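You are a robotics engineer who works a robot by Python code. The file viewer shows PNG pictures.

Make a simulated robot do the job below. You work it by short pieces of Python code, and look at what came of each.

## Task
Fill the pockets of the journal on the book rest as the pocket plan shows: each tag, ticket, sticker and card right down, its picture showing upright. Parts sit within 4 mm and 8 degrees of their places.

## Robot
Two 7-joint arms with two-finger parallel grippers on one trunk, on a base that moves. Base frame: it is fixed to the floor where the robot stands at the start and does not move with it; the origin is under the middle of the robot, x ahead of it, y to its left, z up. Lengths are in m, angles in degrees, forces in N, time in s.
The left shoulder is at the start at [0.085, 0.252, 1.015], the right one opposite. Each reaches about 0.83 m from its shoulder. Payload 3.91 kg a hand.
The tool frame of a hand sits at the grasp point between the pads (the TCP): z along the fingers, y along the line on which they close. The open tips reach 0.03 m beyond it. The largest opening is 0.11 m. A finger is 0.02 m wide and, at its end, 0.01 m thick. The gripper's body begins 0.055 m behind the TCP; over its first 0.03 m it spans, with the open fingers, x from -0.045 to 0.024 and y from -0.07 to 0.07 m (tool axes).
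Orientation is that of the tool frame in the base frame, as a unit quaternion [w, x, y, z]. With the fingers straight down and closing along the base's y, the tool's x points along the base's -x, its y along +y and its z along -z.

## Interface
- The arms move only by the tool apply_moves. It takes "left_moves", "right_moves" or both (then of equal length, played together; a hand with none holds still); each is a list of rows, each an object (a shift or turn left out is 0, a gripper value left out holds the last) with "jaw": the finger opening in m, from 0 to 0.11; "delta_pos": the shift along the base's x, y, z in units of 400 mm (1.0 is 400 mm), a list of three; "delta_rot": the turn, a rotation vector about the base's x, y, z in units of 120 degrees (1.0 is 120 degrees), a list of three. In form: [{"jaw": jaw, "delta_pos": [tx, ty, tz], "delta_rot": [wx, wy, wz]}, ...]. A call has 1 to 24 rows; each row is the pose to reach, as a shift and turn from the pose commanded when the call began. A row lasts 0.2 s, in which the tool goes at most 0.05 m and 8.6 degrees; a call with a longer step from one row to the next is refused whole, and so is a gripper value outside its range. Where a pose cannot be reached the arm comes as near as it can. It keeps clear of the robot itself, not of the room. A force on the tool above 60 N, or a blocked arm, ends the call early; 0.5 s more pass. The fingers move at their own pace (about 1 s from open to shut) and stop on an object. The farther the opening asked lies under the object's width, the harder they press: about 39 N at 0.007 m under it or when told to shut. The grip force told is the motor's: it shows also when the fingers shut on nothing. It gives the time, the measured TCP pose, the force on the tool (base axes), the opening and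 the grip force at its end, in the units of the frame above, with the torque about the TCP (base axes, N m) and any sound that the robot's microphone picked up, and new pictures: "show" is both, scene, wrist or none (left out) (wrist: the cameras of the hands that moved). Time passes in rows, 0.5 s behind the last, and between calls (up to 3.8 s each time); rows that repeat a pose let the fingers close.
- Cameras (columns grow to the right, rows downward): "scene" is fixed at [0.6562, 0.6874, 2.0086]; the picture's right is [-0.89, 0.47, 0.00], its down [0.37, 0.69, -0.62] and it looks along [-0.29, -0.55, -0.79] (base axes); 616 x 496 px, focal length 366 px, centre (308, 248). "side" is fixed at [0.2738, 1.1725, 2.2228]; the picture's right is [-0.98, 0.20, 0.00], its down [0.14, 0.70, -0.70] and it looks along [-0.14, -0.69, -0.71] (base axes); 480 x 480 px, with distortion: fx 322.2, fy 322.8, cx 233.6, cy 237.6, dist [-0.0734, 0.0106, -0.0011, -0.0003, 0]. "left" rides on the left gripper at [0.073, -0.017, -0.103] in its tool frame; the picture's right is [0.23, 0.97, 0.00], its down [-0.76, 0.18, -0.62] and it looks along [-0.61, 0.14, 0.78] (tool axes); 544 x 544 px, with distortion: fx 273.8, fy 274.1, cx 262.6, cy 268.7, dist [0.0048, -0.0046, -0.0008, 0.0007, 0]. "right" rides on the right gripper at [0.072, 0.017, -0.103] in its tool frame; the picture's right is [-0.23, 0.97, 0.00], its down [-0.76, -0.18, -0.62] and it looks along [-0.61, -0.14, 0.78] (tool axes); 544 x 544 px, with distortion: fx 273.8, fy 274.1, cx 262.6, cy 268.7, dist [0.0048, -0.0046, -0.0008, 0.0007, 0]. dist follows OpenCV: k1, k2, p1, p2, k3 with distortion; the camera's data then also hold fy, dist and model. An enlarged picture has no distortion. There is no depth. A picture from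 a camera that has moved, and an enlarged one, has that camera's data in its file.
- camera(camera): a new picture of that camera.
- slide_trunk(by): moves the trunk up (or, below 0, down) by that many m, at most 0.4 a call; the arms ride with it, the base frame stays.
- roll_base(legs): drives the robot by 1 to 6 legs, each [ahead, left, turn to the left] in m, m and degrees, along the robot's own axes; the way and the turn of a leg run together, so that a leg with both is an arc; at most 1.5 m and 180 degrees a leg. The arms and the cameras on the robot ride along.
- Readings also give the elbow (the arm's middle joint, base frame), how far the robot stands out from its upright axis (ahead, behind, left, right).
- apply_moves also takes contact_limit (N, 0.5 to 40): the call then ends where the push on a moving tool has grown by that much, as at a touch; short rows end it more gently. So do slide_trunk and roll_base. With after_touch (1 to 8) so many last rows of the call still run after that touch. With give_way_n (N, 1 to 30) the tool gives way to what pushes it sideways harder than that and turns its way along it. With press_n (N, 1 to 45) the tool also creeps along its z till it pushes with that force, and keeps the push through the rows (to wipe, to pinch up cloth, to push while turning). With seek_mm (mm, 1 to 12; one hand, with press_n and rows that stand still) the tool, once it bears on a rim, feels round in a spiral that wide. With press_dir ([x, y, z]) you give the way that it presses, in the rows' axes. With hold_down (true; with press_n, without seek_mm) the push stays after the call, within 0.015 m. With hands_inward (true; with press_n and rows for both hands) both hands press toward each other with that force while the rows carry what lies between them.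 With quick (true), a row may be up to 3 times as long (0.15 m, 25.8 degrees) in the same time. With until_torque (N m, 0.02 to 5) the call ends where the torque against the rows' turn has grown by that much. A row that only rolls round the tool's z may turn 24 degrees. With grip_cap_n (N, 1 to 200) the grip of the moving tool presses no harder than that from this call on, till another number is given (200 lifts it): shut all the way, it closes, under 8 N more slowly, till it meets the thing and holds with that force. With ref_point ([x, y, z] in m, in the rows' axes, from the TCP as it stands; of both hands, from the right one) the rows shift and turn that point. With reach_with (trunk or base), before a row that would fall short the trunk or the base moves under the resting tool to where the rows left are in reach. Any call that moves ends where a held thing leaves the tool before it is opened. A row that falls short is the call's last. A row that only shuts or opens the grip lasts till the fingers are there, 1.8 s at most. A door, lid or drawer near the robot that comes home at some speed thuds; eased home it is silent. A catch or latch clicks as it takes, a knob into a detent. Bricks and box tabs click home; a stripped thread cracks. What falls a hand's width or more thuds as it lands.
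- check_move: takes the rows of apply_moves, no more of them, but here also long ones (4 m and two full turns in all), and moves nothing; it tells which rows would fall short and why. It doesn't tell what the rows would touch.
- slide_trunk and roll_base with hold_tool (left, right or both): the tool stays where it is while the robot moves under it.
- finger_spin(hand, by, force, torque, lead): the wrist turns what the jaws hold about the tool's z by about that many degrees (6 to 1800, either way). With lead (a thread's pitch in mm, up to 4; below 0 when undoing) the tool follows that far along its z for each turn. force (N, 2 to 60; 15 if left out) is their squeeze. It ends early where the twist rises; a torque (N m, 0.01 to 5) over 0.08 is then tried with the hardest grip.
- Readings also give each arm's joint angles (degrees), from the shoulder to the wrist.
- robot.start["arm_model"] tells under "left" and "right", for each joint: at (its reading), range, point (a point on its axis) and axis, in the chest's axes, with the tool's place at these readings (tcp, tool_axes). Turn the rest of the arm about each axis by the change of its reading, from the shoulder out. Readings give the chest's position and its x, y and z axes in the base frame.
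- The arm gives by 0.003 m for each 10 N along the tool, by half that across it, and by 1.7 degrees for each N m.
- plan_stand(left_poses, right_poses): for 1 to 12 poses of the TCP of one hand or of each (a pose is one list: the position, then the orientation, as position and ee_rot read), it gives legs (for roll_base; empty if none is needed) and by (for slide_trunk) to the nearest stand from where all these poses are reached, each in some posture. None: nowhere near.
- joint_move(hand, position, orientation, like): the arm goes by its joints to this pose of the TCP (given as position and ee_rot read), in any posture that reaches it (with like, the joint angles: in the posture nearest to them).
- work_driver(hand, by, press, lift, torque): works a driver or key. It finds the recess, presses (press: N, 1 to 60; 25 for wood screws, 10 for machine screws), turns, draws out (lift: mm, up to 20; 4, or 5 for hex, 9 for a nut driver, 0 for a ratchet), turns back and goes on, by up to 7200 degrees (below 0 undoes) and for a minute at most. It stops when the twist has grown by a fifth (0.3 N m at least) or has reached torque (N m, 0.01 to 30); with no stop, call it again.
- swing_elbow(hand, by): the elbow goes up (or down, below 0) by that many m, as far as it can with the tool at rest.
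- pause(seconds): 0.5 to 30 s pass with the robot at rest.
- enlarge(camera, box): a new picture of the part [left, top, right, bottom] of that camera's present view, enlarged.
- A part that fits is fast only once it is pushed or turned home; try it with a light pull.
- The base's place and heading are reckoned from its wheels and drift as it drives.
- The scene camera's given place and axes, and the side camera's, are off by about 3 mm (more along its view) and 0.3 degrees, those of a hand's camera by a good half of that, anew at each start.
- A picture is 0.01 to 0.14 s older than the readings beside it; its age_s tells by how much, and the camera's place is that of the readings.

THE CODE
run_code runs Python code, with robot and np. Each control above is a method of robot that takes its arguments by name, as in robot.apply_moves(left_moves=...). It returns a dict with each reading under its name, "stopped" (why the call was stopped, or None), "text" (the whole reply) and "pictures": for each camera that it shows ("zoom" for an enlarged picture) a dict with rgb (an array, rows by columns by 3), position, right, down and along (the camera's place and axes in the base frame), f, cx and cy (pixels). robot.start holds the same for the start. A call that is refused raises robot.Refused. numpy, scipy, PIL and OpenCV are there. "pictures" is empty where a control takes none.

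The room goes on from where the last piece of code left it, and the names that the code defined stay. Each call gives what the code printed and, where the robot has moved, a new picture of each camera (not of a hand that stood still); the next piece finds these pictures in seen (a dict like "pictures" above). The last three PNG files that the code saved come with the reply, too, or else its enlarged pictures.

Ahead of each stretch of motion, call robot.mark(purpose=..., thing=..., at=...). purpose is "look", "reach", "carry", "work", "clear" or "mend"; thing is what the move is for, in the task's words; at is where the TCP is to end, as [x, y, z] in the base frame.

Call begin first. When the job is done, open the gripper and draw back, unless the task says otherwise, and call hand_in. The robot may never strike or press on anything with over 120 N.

Request:
begin()

```text
The code runs in /workdir/runs/start0.
clock: 0.0
left_position: [0.4216, 0.097, 1.1998]
left_ee_rot: [0.0, -0.001, 1.0, 0.0]
left_contact_force: [-0.4, 0.2, 0.2]
left_wrist_torque: [0.0, -0.03, 0.01]
left_width: 0.1101
left_gripper_force: 0.0
left_joint angles: [169.0, 21.3, -84.0, 80.8, 130.6, -115.2, 71.3]
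left_elbow: [0.3137, 0.3467, 1.2413]
right_position: [0.3531, -0.2477, 1.2361]
right_ee_rot: [0.0, 0.001, 1.0, 0.0]
right_contact_force: [0.6, 0.1, -0.7]
right_wrist_torque: [-0.03, -0.02, -0.02]
right_width: 0.1101
right_gripper_force: 0.1
right_joint angles: [25.5, 143.0, 54.0, 91.1, -31.1, 111.6, -134.9]
right_elbow: [0.151, -0.43, 1.2909]
trunk travel left (down, up): [-0.275, 0.239]
robot x, y, heading: [-0.0013, -0.0016, -0.1]
stands out: [0.468, 0.319, 0.415, 0.514]
chest position: [0.0683, 0.0004, 1.0268]
chest axes: [[0.82, 0.0, -0.5723], [0.0, 1.0, 0.0], [0.5723, 0.0, 0.82]]
at 0 s; pictures: scene, right, left, side
```

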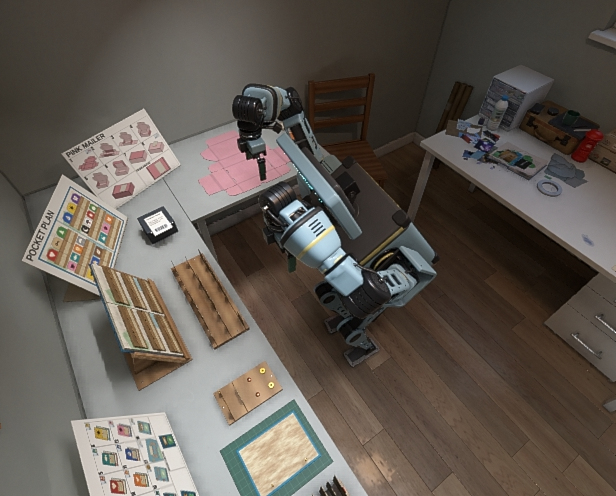

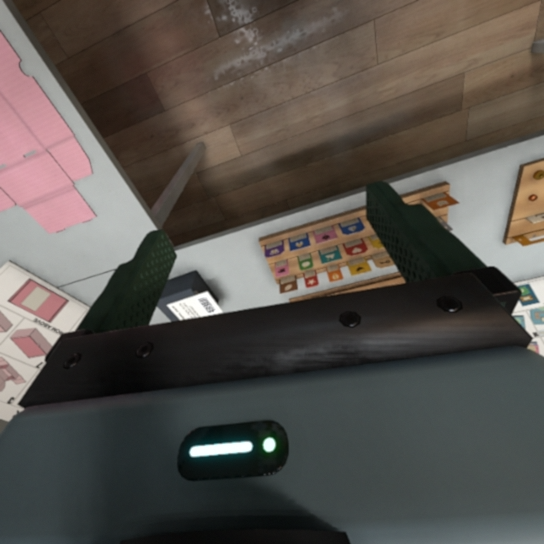

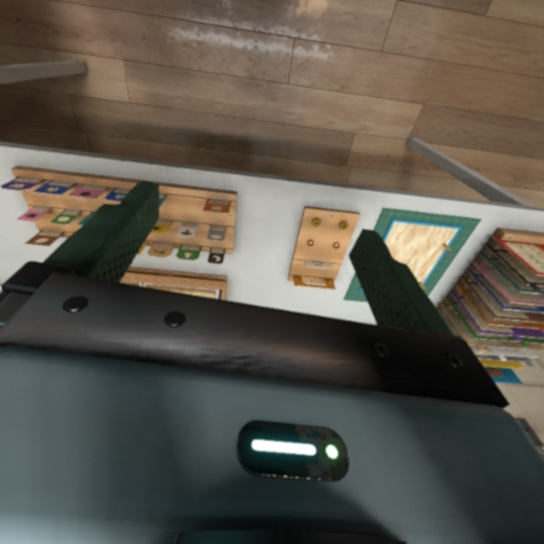

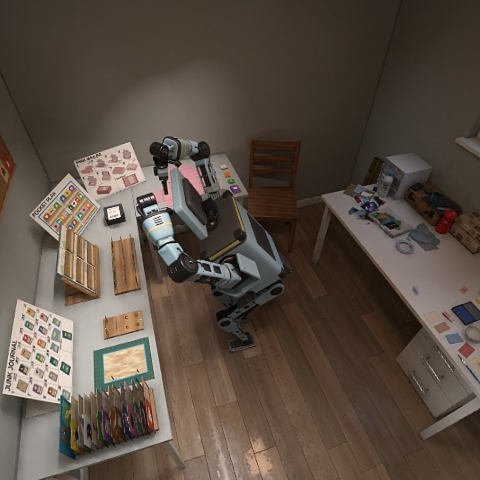

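```python
import os, json
from PIL import Image
print(robot.start.keys())
print(robot.start['arm_model'])
def save(p,name): Image.fromarray(p['rgb']).save(name)
Z={}
for n,(c,b) in dict(plan=('scene',[15,168,140,300]),journal=('scene',[80,255,200,395]),rack=('scene',[160,245,260,355])).items():
    r=robot.enlarge(camera=c,box=b); p=r['pictures']['zoom']; Z[n]=p; save(p,n+'.png'); print(p['rgb'].shape,{k:v for k,v in p.items() if k!='rgb'})
```

```text
dict_keys(['stopped', 'text', 'clock', 'left_position', 'left_ee_rot', 'left_contact_force', 'left_wrist_torque', 'left_width', 'left_gripper_force', 'left_joint angles', 'left_elbow', 'right_position', 'right_ee_rot', 'right_contact_force', 'right_wrist_torque', 'right_width', 'right_gripper_force', 'right_joint angles', 'right_elbow', 'trunk travel left (down, up)', 'robot x, y, heading', 'stands out', 'chest position', 'chest axes', 'pictures', 'arm_model'])
{'left': {'at': [169.04, 21.28, -83.99, 80.8, 130.55, -115.17, 71.33], 'range': [[-66.0, 170.0], [-23.0, 147.0], [-147.0, 147.0], [2.0, 144.0], [-164.0, 164.0], [-115.0, 115.0], [-172.0, 172.0]], 'point': [[0.02, 0.182, 0.0], [0.02, 0.252, 0.0], [0.0377, 0.2882, 0.0913], [0.0779, 0.345, 0.3157], [0.0828, 0.276, 0.3917], [0.0817, 0.097, 0.4994], [0.1132, 0.097, 0.4543]], 'axis': [[0.0, -1.0, 0.0], [-0.9818, 0.0, 0.1901], [-0.1772, -0.363, -0.9148], [0.9836, -0.0975, -0.1518], [0.0054, 0.8567, -0.5158], [-0.7765, -0.3214, -0.5419], [-0.5725, 0.0007, 0.8199]], 'slides': [False, False, False, False, False, False, False], 'tcp': [0.1905, 0.0969, 0.3436], 'tool_axes': [[-0.8199, -0.0013, -0.5725], [-0.0006, 1.0, -0.0014], [0.5725, -0.0007, -0.8199]]}, 'right': {'at': [25.54, 143.03, 54.02, 91.14, -31.12, 111.64, -134.91], 'range': [[-66.0, 170.0], [-23.0, 147.0], [-147.0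, 147.0], [2.0, 144.0], [-164.0, 164.0], [-115.0, 115.0], [-172.0, 172.0]], 'point': [[0.02, -0.182, 0.0], [0.02, -0.252, 0.0], [-0.0144, -0.312, 0.072], [-0.085, -0.4328, 0.2607], [-0.063, -0.3857, 0.3494], [0.0053, -0.2482, 0.491], [0.0368, -0.2482, 0.4459]], 'axis': [[0.0, -1.0, 0.0], [-0.9023, 0.0, -0.4311], [-0.3444, -0.6014, 0.7209], [-0.8825, 0.4694, -0.0301], [0.3271, 0.6583, 0.678], [-0.5808, 0.706, -0.4053], [0.5723, 0.0, -0.82]], 'slides': [False, False, False, False, False, False, False], 'tcp': [0.1141, -0.2482, 0.3352], 'tool_axes': [[-0.82, 0.0, -0.5723], [0.0, 1.0, 0.0], [0.5723, 0.0, -0.82]]}}
(496, 616, 3) {'position': array([0.6562, 0.6874, 2.0086]), 'right': array([-0.8851,  0.4654,  0.    ]), 'down': array([ 0.3654,  0.695 , -0.6193]), 'along': array([-0.2882, -0.5482, -0.7852]), 'f': 1374.1, 'cx': 1157.3, 'cy': 300.6, 'age_s': 0.053}
(496, 616, 3) {'position': array([0.6562, 0.6874, 2.0086]), 'right': array([-0.8851,  0.4654,  0.    ]), 'down': array([ 0.3654,  0.695 , -0.6193]), 'along': array([-0.2882, -0.5482, -0.7852]), 'f': 1295.6, 'cx': 903.2, 'cy': -24.8, 'age_s': 0.053}
(496, 616, 3) {'position': array([0.6562, 0.6874, 2.0086]), 'right': array([-0.8851,  0.4654,  0.    ]), 'down': array([ 0.3654,  0.695 , -0.6193]), 'along': array([-0.2882, -0.5482, -0.7852]), 'f': 1648.9, 'cx': 749.9, 'cy': 13.5, 'age_s': 0.053}
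at 0 s; pictures: plan.png, journal.png, rack.png
```

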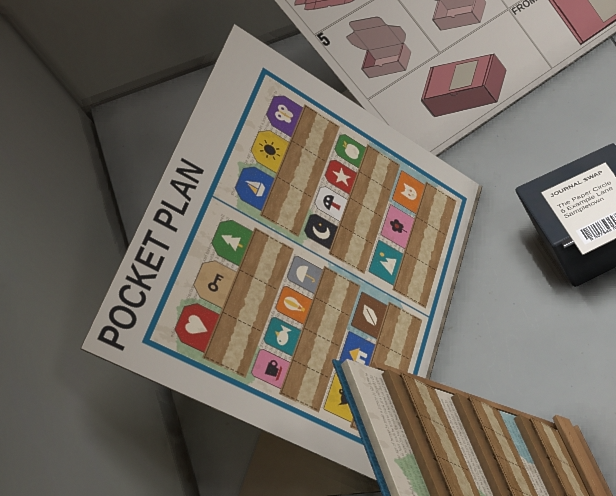

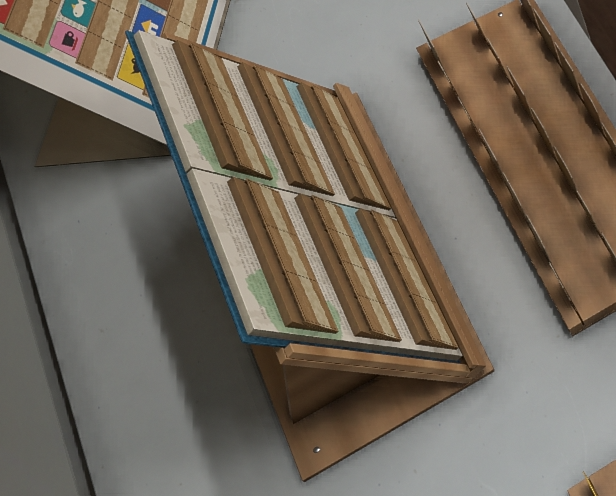

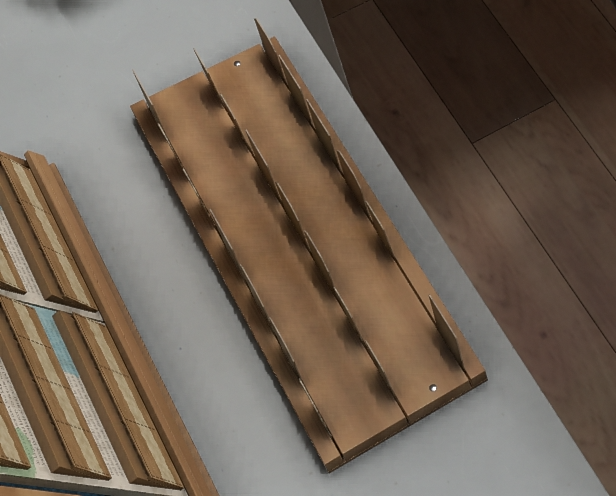

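```python
def zoom(c,b,name=None):
    r=robot.enlarge(camera=c,box=[int(v) for v in b]); p=r['pictures']['zoom']
    if name: save(p,name+'.png'); Z[name]=p
    return p
zoom('side',[22,165,112,255],'splan')
zoom('right',[250,170,470,320],'rr')
zoom('left',[0,140,250,310],'lr')
```

```text
at 0 s; pictures: splan.png, rr.png, lr.png
```

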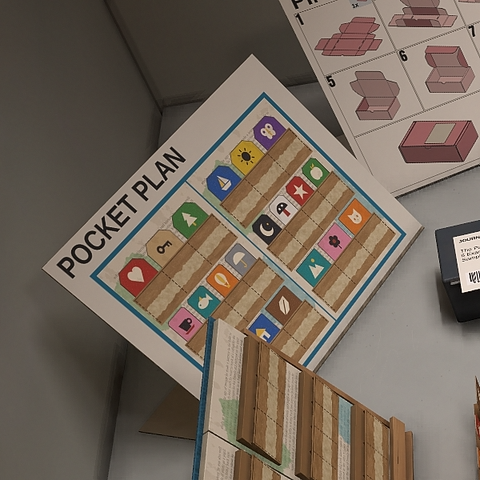

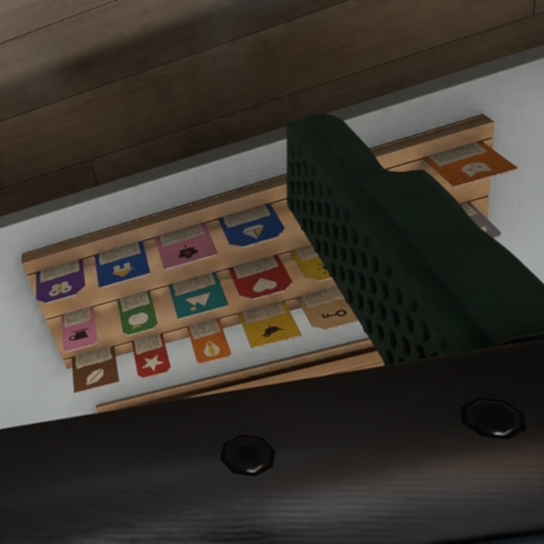

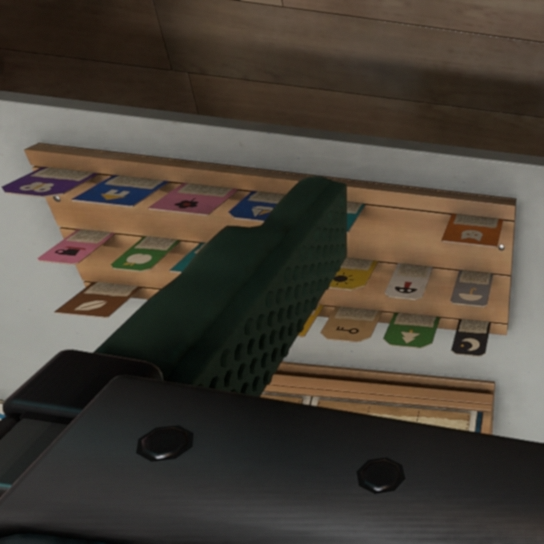

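```python
zoom('scene',[85,255,170,325],'j1')
zoom('scene',[110,305,200,378],'j2')
zoom('side',[45,222,130,307],'j3')
```

```text
at 0 s; pictures: j1.png, j2.png, j3.png
```

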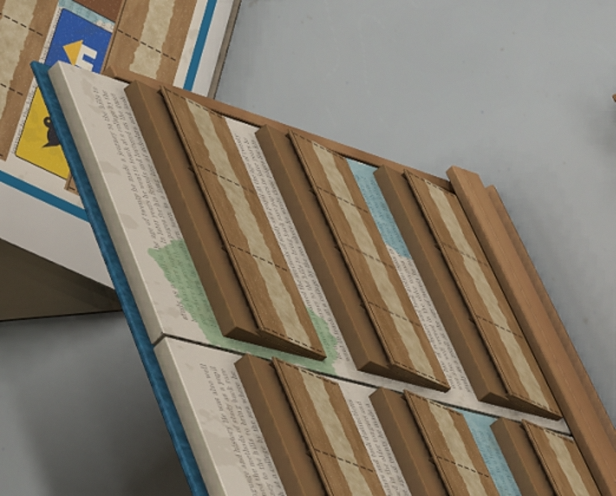

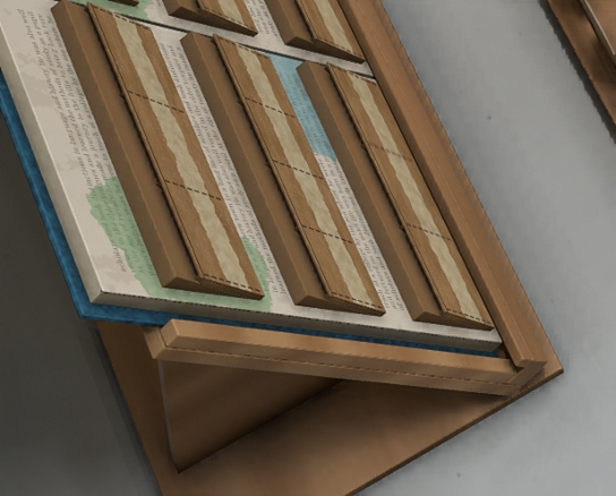

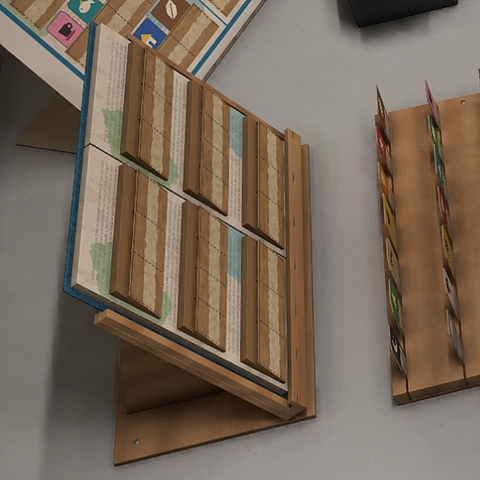

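```python
import cv2
from PIL import ImageDraw
def proj(p,X):
    X=np.asarray(X,float); d=X-np.asarray(p['position'])
    z=d@p['along']; return np.stack([p['f']*(d@p['right'])/z+p['cx'], p['f']*(d@p['down'])/z+p['cy']],-1)
def ray(p,uv):
    uv=np.asarray(uv,float)
    d=np.asarray(p['along'])+((uv[...,0]-p['cx'])/p['f'])[...,None]*np.asarray(p['right'])+((uv[...,1]-p['cy'])/p['f'])[...,None]*np.asarray(p['down'])
    return d/np.linalg.norm(d,axis=-1,keepdims=True)
def tri(obs):
    A=np.zeros((3,3));b=np.zeros(3)
    for p,uv in obs:
        d=ray(p,uv);M=np.eye(3)-np.outer(d,d);A+=M;b+=M@p['position']
    X=np.linalg.solve(A,b)
    return X,[np.round(proj(p,X)-uv,1) for p,uv in obs]
def onplane(p,uv,P0,n):
    d=ray(p,uv);o=np.asarray(p['position']);t=((np.asarray(P0)-o)@n)/(d@np.asarray(n))
    return o+np.asarray(t)[...,None]*d
SZ=dict(scene=(616,496),side=(480,480),left=(544,544),right=(544,544))
def mosaic(c,box,k=6):
    W,H=SZ[c]; w,h=int(W/k),int(H/k)
    tiles=[]
    nx=max(1,int(np.ceil((box[2]-box[0]-w)/(w*0.8)))+1); ny=max(1,int(np.ceil((box[3]-box[1]-h)/(h*0.8)))+1)
    for x in np.linspace(box[0],max(box[0],box[2]-w),nx):
        for y in np.linspace(box[1],max(box[1],box[3]-h),ny):
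            tiles.append(zoom(c,[x,y,x+w,y+h]))
    f=np.median([t['f'] for t in tiles])
    x0=min(-t['cx']/t['f'] for t in tiles);x1=max((W-t['cx'])/t['f'] for t in tiles)
    y0=min(-t['cy']/t['f'] for t in tiles);y1=max((H-t['cy'])/t['f'] for t in tiles)
    cx,cy=round(-x0*f),round(-y0*f); OW,OH=int((x1-x0)*f),int((y1-y0)*f)
    acc=np.zeros((OH,OW,3),np.float32);ws=np.zeros((OH,OW),np.float32)
    wt=np.minimum.outer(np.minimum(np.arange(H)+1,H-np.arange(H)),np.minimum(np.arange(W)+1,W-np.arange(W))).astype(np.float32)
    for t in tiles:
        s=f/t['f']; M=np.array([[s,0,cx-s*t['cx']],[0,s,cy-s*t['cy']]])
        ww=cv2.warpAffine(wt,M,(OW,OH))
        acc+=cv2.warpAffine(t['rgb'].astype(np.float32),M,(OW,OH),flags=cv2.INTER_CUBIC,borderMode=cv2.BORDER_REPLICATE)*ww[...,None]; ws+=ww
    q=dict(tiles[0]); q.update(rgb=np.clip(acc/np.maximum(ws,1e-6)[...,None],0,255).astype(np.uint8),f=f,cx=cx,cy=cy)
    return q
def show(p,name,box=None,s=1,pts=None,lines=None,grid=50,gain=1.0):
    im=p['rgb']; H,W=im.shape[:2]
    if box is None: box=[0,0,W,H]
    box=[int(v) for v in box]
    M=np.array([[s,0,-box[0]*s],[0,s,-box[1]*s]],float)
    out=cv2.warpAffine(im,M,(int((box[2]-box[0])*s),int((box[3]-box[1])*s)),flags=cv2.INTER_CUBIC)
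    out=np.clip(out.astype(float)*gain,0,255).astype(np.uint8)
    I=Image.fromarray(out); D=ImageDraw.Draw(I)
    T=lambda uv:((uv[0]-box[0])*s,(uv[1]-box[1])*s)
    if grid:
        for x in range((box[0]//grid+1)*grid,box[2],grid):
            D.line([((x-box[0])*s,0),((x-box[0])*s,8)],fill=(255,255,0)); D.text(((x-box[0])*s+2,8),str(x),fill=(255,255,0))
        for y in range((box[1]//grid+1)*grid,box[3],grid):
            D.line([(0,(y-box[1])*s),(8,(y-box[1])*s)],fill=(255,255,0)); D.text((10,(y-box[1])*s-4),str(y),fill=(255,255,0))
    for L in (lines or []):
        D.line([T(u) for u in proj(p,np.array(L))],fill=(0,255,255))
    if pts is not None:
        for u in proj(p,np.array(pts)):
            x,y=T(u); D.line([(x-4,y),(x+4,y)],fill=(255,0,0)); D.line([(x,y-4),(x,y+4)],fill=(255,0,0))
    I.save(name+'.png')
MS=mosaic('scene',[75,240,265,400]); MD=mosaic('side',[45,215,155,315])
print(MS['rgb'].shape,MS['f'],MS['cx'],MS['cy'],MD['rgb'].shape,MD['f'],MD['cx'],MD['cy'])
show(MS,'ms',gain=1.3);show(MD,'md',s=1.4,gain=1.3)
```

```text
(967, 1147, 3) 2208.5 1407 49 (601, 660, 3) 1845.3000000000002 1112 138
at 0 s; pictures: ms.png, md.png
```

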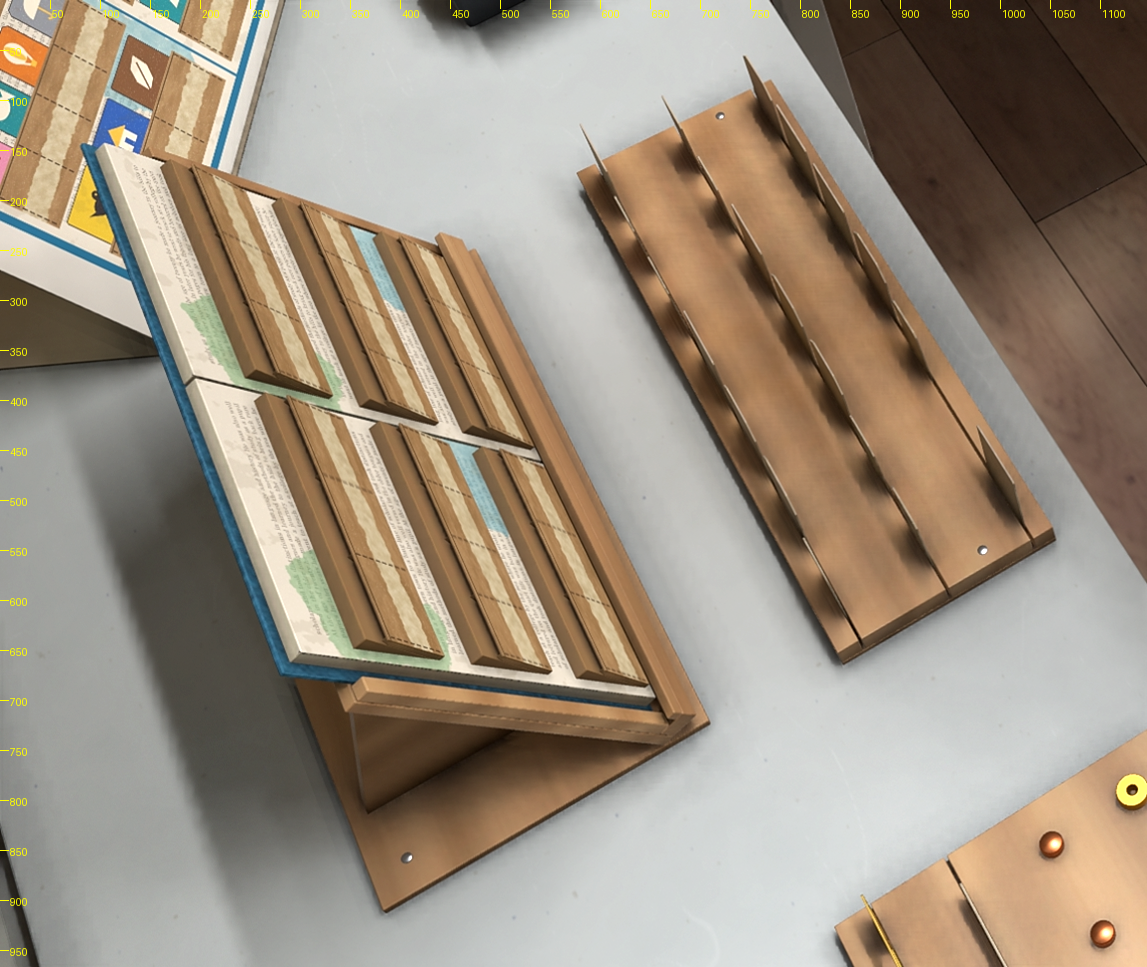

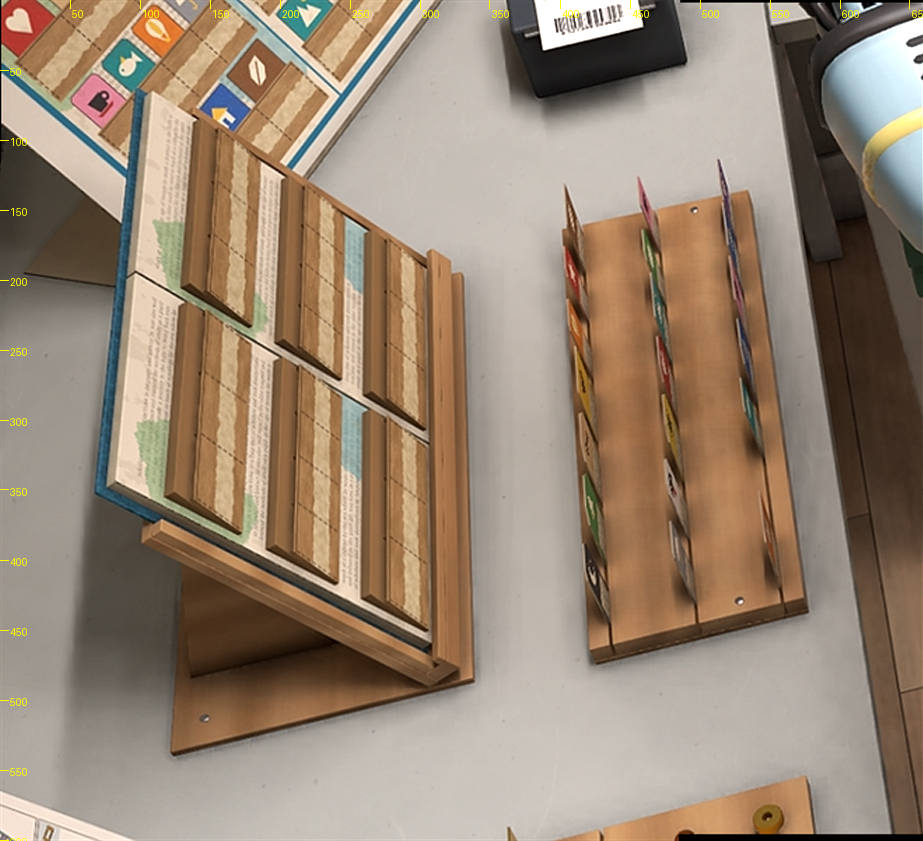

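```python
ML=mosaic('left',[0,150,260,310],k=5); MR=mosaic('right',[250,170,470,320],k=5)
print(ML['rgb'].shape,ML['f'],ML['cx'],ML['cy'],MR['rgb'].shape,MR['f'],MR['cx'],MR['cy'])
print({k:v for k,v in ML.items() if k!='rgb'});print({k:v for k,v in MR.items() if k!='rgb'})
show(ML,'ml',gain=1.3);show(MR,'mr',gain=1.3)
```

```text
(807, 1310, 3) 1377.9 1324 597 (755, 1107, 3) 1381.7 64 497
{'position': array([0.3492, 0.0797, 1.302 ]), 'right': array([-2.278e-01,  9.738e-01, -2.000e-04]), 'down': array([0.7614, 0.1782, 0.6233]), 'along': array([ 0.6069,  0.1418, -0.782 ]), 'f': np.float64(1377.9), 'cx': 1324, 'cy': 597, 'age_s': 0.027}
{'position': array([ 0.2829, -0.2325,  1.3392]), 'right': array([ 0.2258,  0.9741, -0.0011]), 'down': array([ 0.7613, -0.1757,  0.6241]), 'along': array([ 0.6078, -0.1418, -0.7813]), 'f': np.float64(1381.7), 'cx': 64, 'cy': 497, 'age_s': 0.041}
at 0 s; pictures: ml.png, mr.png
```

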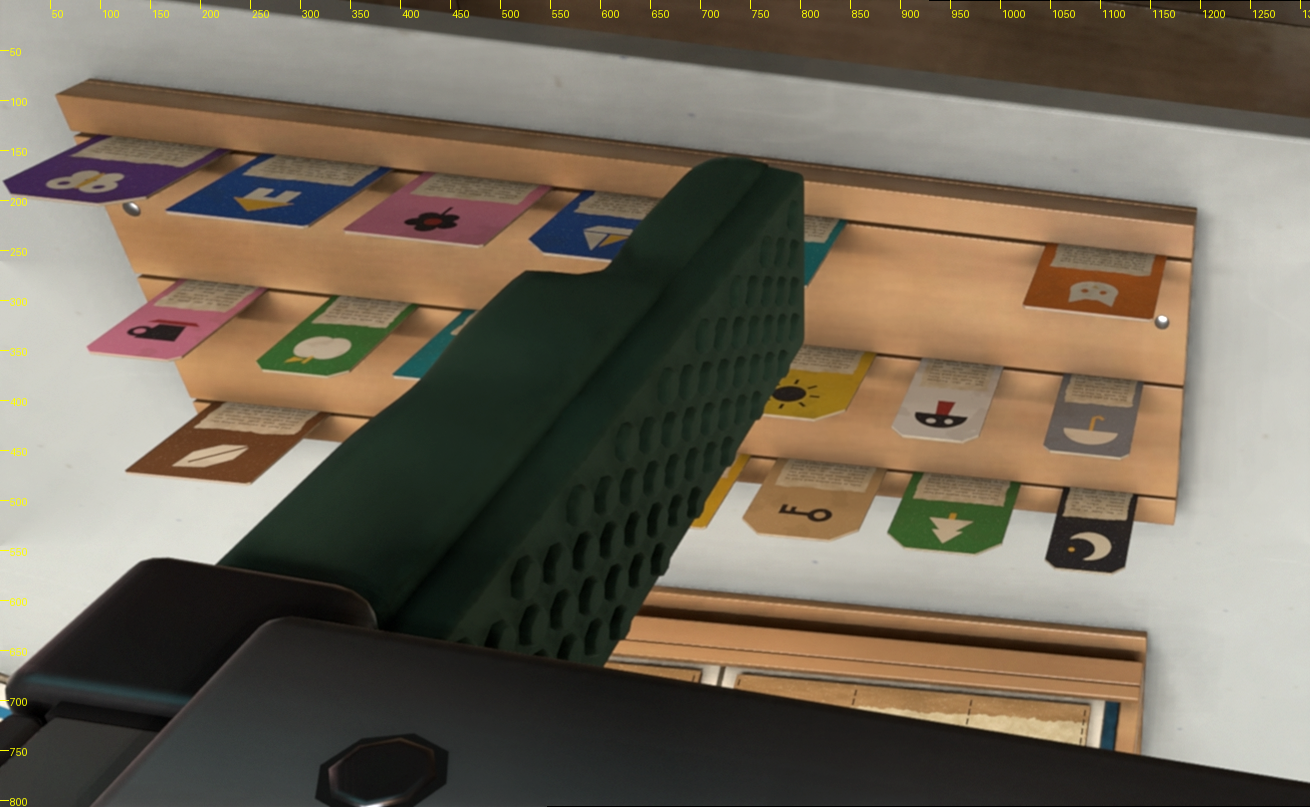

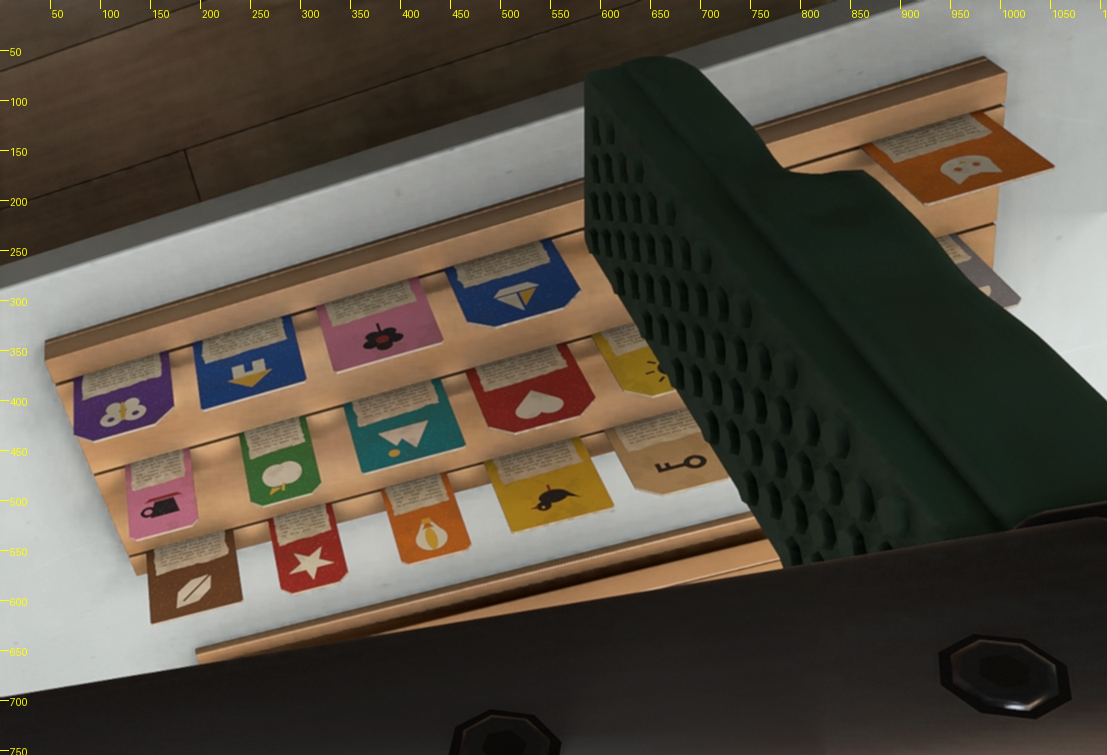

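```python
np.set_printoptions(precision=4,suppress=True,linewidth=160)
C=dict(S=MS,D=MD,L=ML,R=MR)
d=lambda x,y:(x/1.4,y/1.4)
OBS={
'scrA':dict(S=(720.5,116),D=d(695,210),L=(132,208)),
'scrB':dict(S=(982.5,550.5),D=d(739.5,601),L=(1162,322)),
'scrC':dict(S=(406.5,857.5),D=d(205.5,718.5)),
'cat1':dict(L=(1023,307),R=(925,204),S=(978,427),D=d(761,492)),
'cat2':dict(L=(1151,319),R=(1054,166)),
'hou1':dict(L=(166,211),R=(201,410)),
'hou2':dict(L=(307,226),R=(306,381)),
'flo1':dict(L=(344,230),R=(337,372)),
'flo2':dict(L=(482,246),R=(443,341)),
'lea1':dict(L=(125,471),R=(151,623),S=(581,125),D=d(565,184)),
'lea2':dict(L=(251,483),R=(243,600)),
'rk_nr':dict(L=(56,94),R=(45,360),S=(770,80),D=d(748,191)),
'rk_nl':dict(L=(1195,226),R=(1006,72),S=(1053,528),D=d(806,598)),
'rk_fl':dict(L=(1174,524),S=(840,651),D=d(591,652)),
'rk_fr':dict(R=(138,575),S=(577,173)),
'rest_nl':dict(L=(1146,637),S=(709,721),D=d(474,678)),
'pg_tl':dict(S=(299,653),D=d(116,482)),
'pg_tr':dict(S=(105,145),D=d(150,93)),
'pg_tm':dict(S=(196,377),D=d(137,272)),
'w1_l_back':dict(S=(354,647),D=d(166,497)),
'w1_l_bot':dict(S=(443,656),D=d(241,532)),
'w2_l_back':dict(S=(471,662),D=d(268,547)),
'w2_l_bot':dict(S=(551,670),D=d(338,581)),
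'w3_l_back':dict(S=(577,677),D=d(363,597)),
'w3_l_bot':dict(S=(648,684),D=d(427,628)),
'w1_l_top':dict(S=(385,639),D=d(193,498)),
'w1_m_top':dict(S=(288,397),D=d(205,309)),
'w1_r_top':dict(S=(195,167),D=d(218,130)),
}
for k,o in OBS.items():
    X,e=tri([(C[c],np.array(uv)) for c,uv in o.items()]); print(k,X,list(o),[list(v) for v in e])
```

```text
scrA [ 0.6515 -0.3089  0.8126] ['S', 'D', 'L'] [[np.float64(3.9), np.float64(2.1)], [np.float64(-1.7), np.float64(1.6)], [np.float64(-13.7), np.float64(0.4)]]
scrB [0.6081 0.073  0.8183] ['S', 'D', 'L'] [[np.float64(6.2), np.float64(1.2)], [np.float64(-1.7), np.float64(0.3)], [np.float64(-6.7), np.float64(3.0)]]
scrC [0.9523 0.0791 0.7903] ['S', 'D'] [[np.float64(1.2), np.float64(-2.1)], [np.float64(-0.9), np.float64(0.8)]]
cat1 [0.5848 0.0259 0.8697] ['L', 'R', 'S', 'D'] [[np.float64(-7.6), np.float64(-0.1)], [np.float64(0.6), np.float64(0.9)], [np.float64(6.0), np.float64(1.4)], [np.float64(-2.5), np.float64(0.4)]]
cat2 [0.5813 0.0718 0.8653] ['L', 'R'] [[np.float64(-0.3), np.float64(0.6)], [np.float64(-0.1), np.float64(-0.6)]]
hou1 [ 0.6172 -0.252   0.8661] ['L', 'R'] [[np.float64(-1.2), np.float64(3.3)], [np.float64(-0.2), np.float64(-2.7)]]
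hou2 [ 0.6123 -0.2077  0.8662] ['L', 'R'] [[np.float64(-1.2), np.float64(3.7)], [np.float64(-0.3), np.float64(-3.1)]]
flo1 [ 0.6099 -0.195   0.8677] ['L', 'R'] [[np.float64(-1.1), np.float64(3.2)], [np.float64(-0.2), np.float64(-2.7)]]
flo2 [ 0.6061 -0.1518  0.8659] ['L', 'R'] [[np.float64(-0.8), np.float64(2.4)], [np.float64(-0.2), np.float64(-2.1)]]
lea1 [ 0.7317 -0.2964  0.869 ] ['L', 'R', 'S', 'D'] [[np.float64(-8.0), np.float64(4.4)], [np.float64(-2.6), np.float64(0.5)], [np.float64(5.6), np.float64(1.6)], [np.float64(-1.7), np.float64(1.4)]]
lea2 [ 0.7276 -0.2508  0.8665] ['L', 'R'] [[np.float64(-1.2), np.float64(2.8)], [np.float64(-0.3), np.float64(-2.4)]]
rk_nr [ 0.6115 -0.3194  0.8155] ['L', 'R', 'S', 'D'] [[np.float64(-10.8), np.float64(4.8)], [np.float64(-2.9), np.float64(0.4)], [np.float64(6.1), np.float64(2.5)], [np.float64(-1.7), np.float64(1.2)]]
rk_nl [0.5663 0.0778 0.8164] ['L', 'R', 'S', 'D'] [[np.float64(-9.0), np.float64(-0.2)], [np.float64(2.5), np.float64(0.1)], [np.float64(6.2), np.float64(1.1)], [np.float64(-2.7), np.float64(0.6)]]
rk_fl [0.7023 0.0934 0.8172] ['L', 'S', 'D'] [[np.float64(-5.1), np.float64(1.5)], [np.float64(5.5), np.float64(3.0)], [np.float64(-1.6), np.float64(-0.8)]]
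rk_fr [ 0.7491 -0.3038  0.8173] ['R', 'S'] [[np.float64(-2.4), np.float64(4.2)], [np.float64(3.2), np.float64(2.0)]]
rest_nl [0.7801 0.0912 0.8044] ['L', 'S', 'D'] [[np.float64(-5.4), np.float64(2.3)], [np.float64(6.6), np.float64(0.7)], [np.float64(-2.1), np.float64(0.7)]]
pg_tl [0.9186 0.0783 1.027 ] ['S', 'D'] [[np.float64(1.1), np.float64(-2.0)], [np.float64(-0.8), np.float64(0.7)]]
pg_tr [ 0.9561 -0.2655  1.032 ] ['S', 'D'] [[np.float64(0.2), np.float64(-0.4)], [np.float64(-0.0), np.float64(0.1)]]
pg_tm [ 0.9367 -0.0958  1.0284] ['S', 'D'] [[np.float64(0.8), np.float64(-1.7)], [np.float64(-0.6), np.float64(0.7)]]
w1_l_back [0.9024 0.0699 0.9984] ['S', 'D'] [[np.float64(0.9), np.float64(-1.7)], [np.float64(-0.7), np.float64(0.6)]]
w1_l_bot [0.8743 0.0697 0.9566] ['S', 'D'] [[np.float64(0.9), np.float64(-1.9)], [np.float64(-0.7), np.float64(0.7)]]
w2_l_back [0.8667 0.0664 0.9348] ['S', 'D'] [[np.float64(1.3), np.float64(-2.6)], [np.float64(-1.1), np.float64(1.1)]]
w2_l_bot [0.839  0.0658 0.8917] ['S', 'D'] [[np.float64(0.9), np.float64(-2.1)], [np.float64(-0.8), np.float64(0.8)]]
w3_l_back [0.8312 0.0638 0.8696] ['S', 'D'] [[np.float64(1.1), np.float64(-2.3)], [np.float64(-1.0), np.float64(1.0)]]
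w3_l_bot [0.8038 0.0641 0.829 ] ['S', 'D'] [[np.float64(0.8), np.float64(-1.8)], [np.float64(-0.7), np.float64(0.7)]]
w1_l_top [0.8895 0.069  0.9927] ['S', 'D'] [[np.float64(1.2), np.float64(-2.3)], [np.float64(-0.9), np.float64(0.9)]]
w1_m_top [ 0.9052 -0.086   0.9974] ['S', 'D'] [[np.float64(0.8), np.float64(-1.7)], [np.float64(-0.6), np.float64(0.7)]]
w1_r_top [ 0.9252 -0.2627  0.9944] ['S', 'D'] [[np.float64(0.1), np.float64(-0.3)], [np.float64(0.0), np.float64(0.0)]]
at 0 s; pictures: none, as the robot has not moved
```

```python
show(MS,'a',box=[320,560,570,700],s=5,grid=10,gain=1.5)
show(MS,'b',box=[230,340,460,470],s=5,grid=10,gain=1.5)
show(MD,'c',box=[100,290,260,430],s=7,grid=10,gain=1.5)
```

```text
at 0 s; pictures: a.png, b.png, c.png
```

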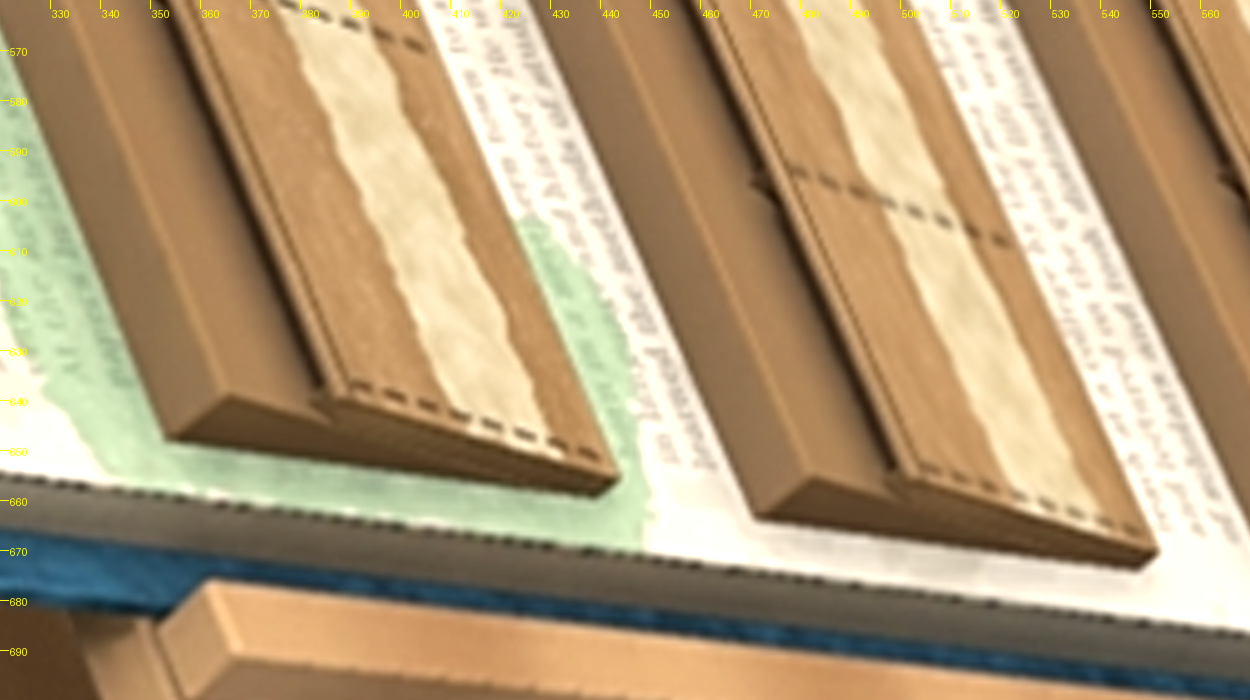

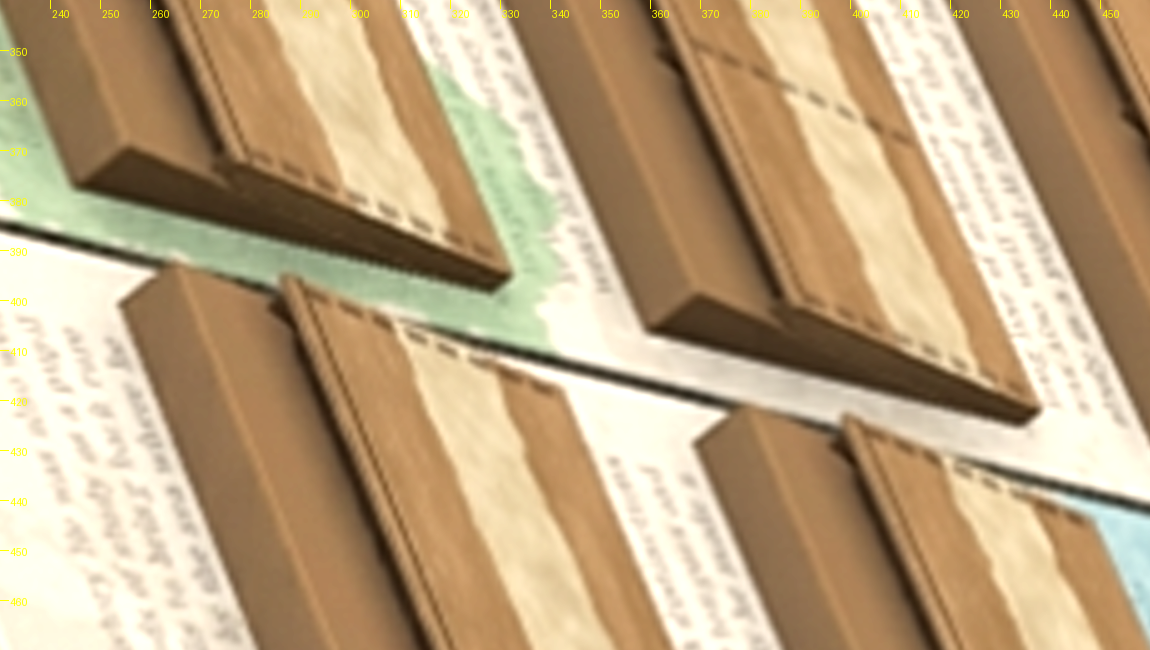

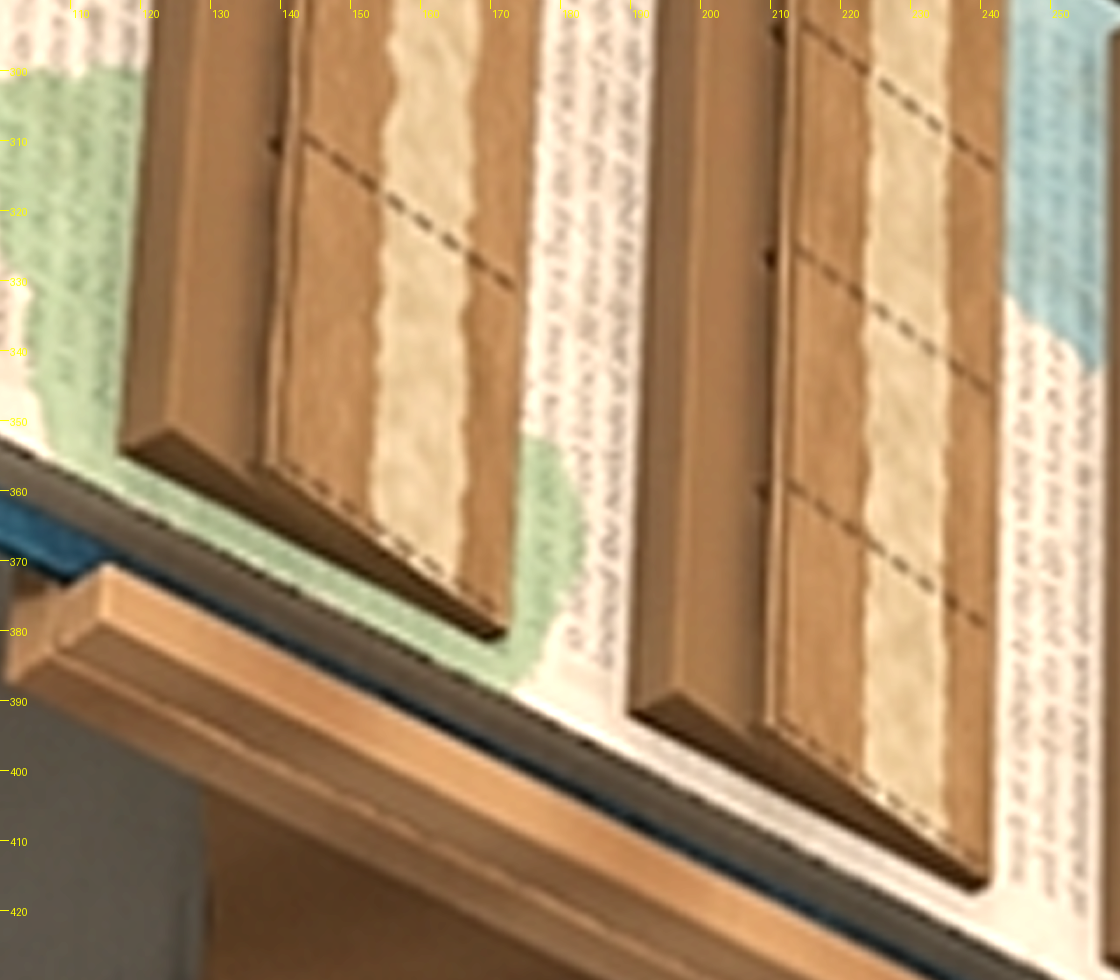

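```python
from scipy.optimize import least_squares
from scipy.spatial.transform import Rotation as Rot
def adj(p,v):
    q=dict(p); R=Rot.from_rotvec(v[3:]).as_matrix()
    q['position']=np.asarray(p['position'])+v[:3]
    for k in('right','down','along'): q[k]=R@np.asarray(p[k])
    return q
# (cam, end, row, pt, uv); end 0: left page left end, 1: left page right end, 2: right page left end
JO=[('S',0,0,'A',(353.4,647.6)),('S',0,0,'B',(366,638.6)),('S',0,0,'C',(389.4,639.6)),('S',0,0,'D',(444,655.6)),('S',0,0,'E',(439.4,659.4)),
('S',0,1,'A',(471.4,663.4)),('S',0,1,'B',(482.6,654.8)),('S',0,1,'C',(503,655)),('S',0,1,'D',(552,670)),('S',0,1,'E',(547.8,674)),
('S',2,0,'A',(245.2,377.2)),('S',2,0,'B',(256,369.2)),('S',2,0,'C',(278.6,372.4)),('S',2,0,'D',(332.4,394.8)),('S',2,0,'E',(328.8,398.2)),
('S',2,1,'A',(359.4,405.8)),('S',2,1,'B',(369.4,398.6)),('S',2,1,'C',(389.4,401)),('S',2,1,'D',(438.2,421.6)),('S',2,1,'E',(434.8,425)),
('S',1,0,'A',(253.8,400.4)),('S',1,0,'B',(264.8,392.4)),('S',1,0,'C',(289.2,395.6)),('S',1,1,'A',(368.8,428.6)),('S',1,1,'B',(379.2,421.4)),('S',1,1,'C',(401,423.2)),
('D',0,0,'A',(117,354.4)),('D',0,0,'B',(124.3,351)),('D',0,0,'C',(138.9,357)),('D',0,0,'D',(172.6,380.4)),('D',0,0,'E',(170.1,381.7)),
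('D',0,1,'A',(189.7,391.6)),('D',0,1,'B',(197,388.6)),('D',0,1,'C',(210.7,393.7)),('D',0,1,'D',(241.3,416.3)),('D',0,1,'E',(238.9,417.6))]
show(MS,'a',box=[540,590,730,750],s=6,grid=10,gain=1.4)
show(MS,'b',box=[70,120,490,290],s=3.4,grid=10,gain=1.4)
show(MD,'c',box=[80,50,340,320],s=4.5,grid=10,gain=1.4)
```

```text
at 0 s; pictures: a.png, b.png, c.png
```

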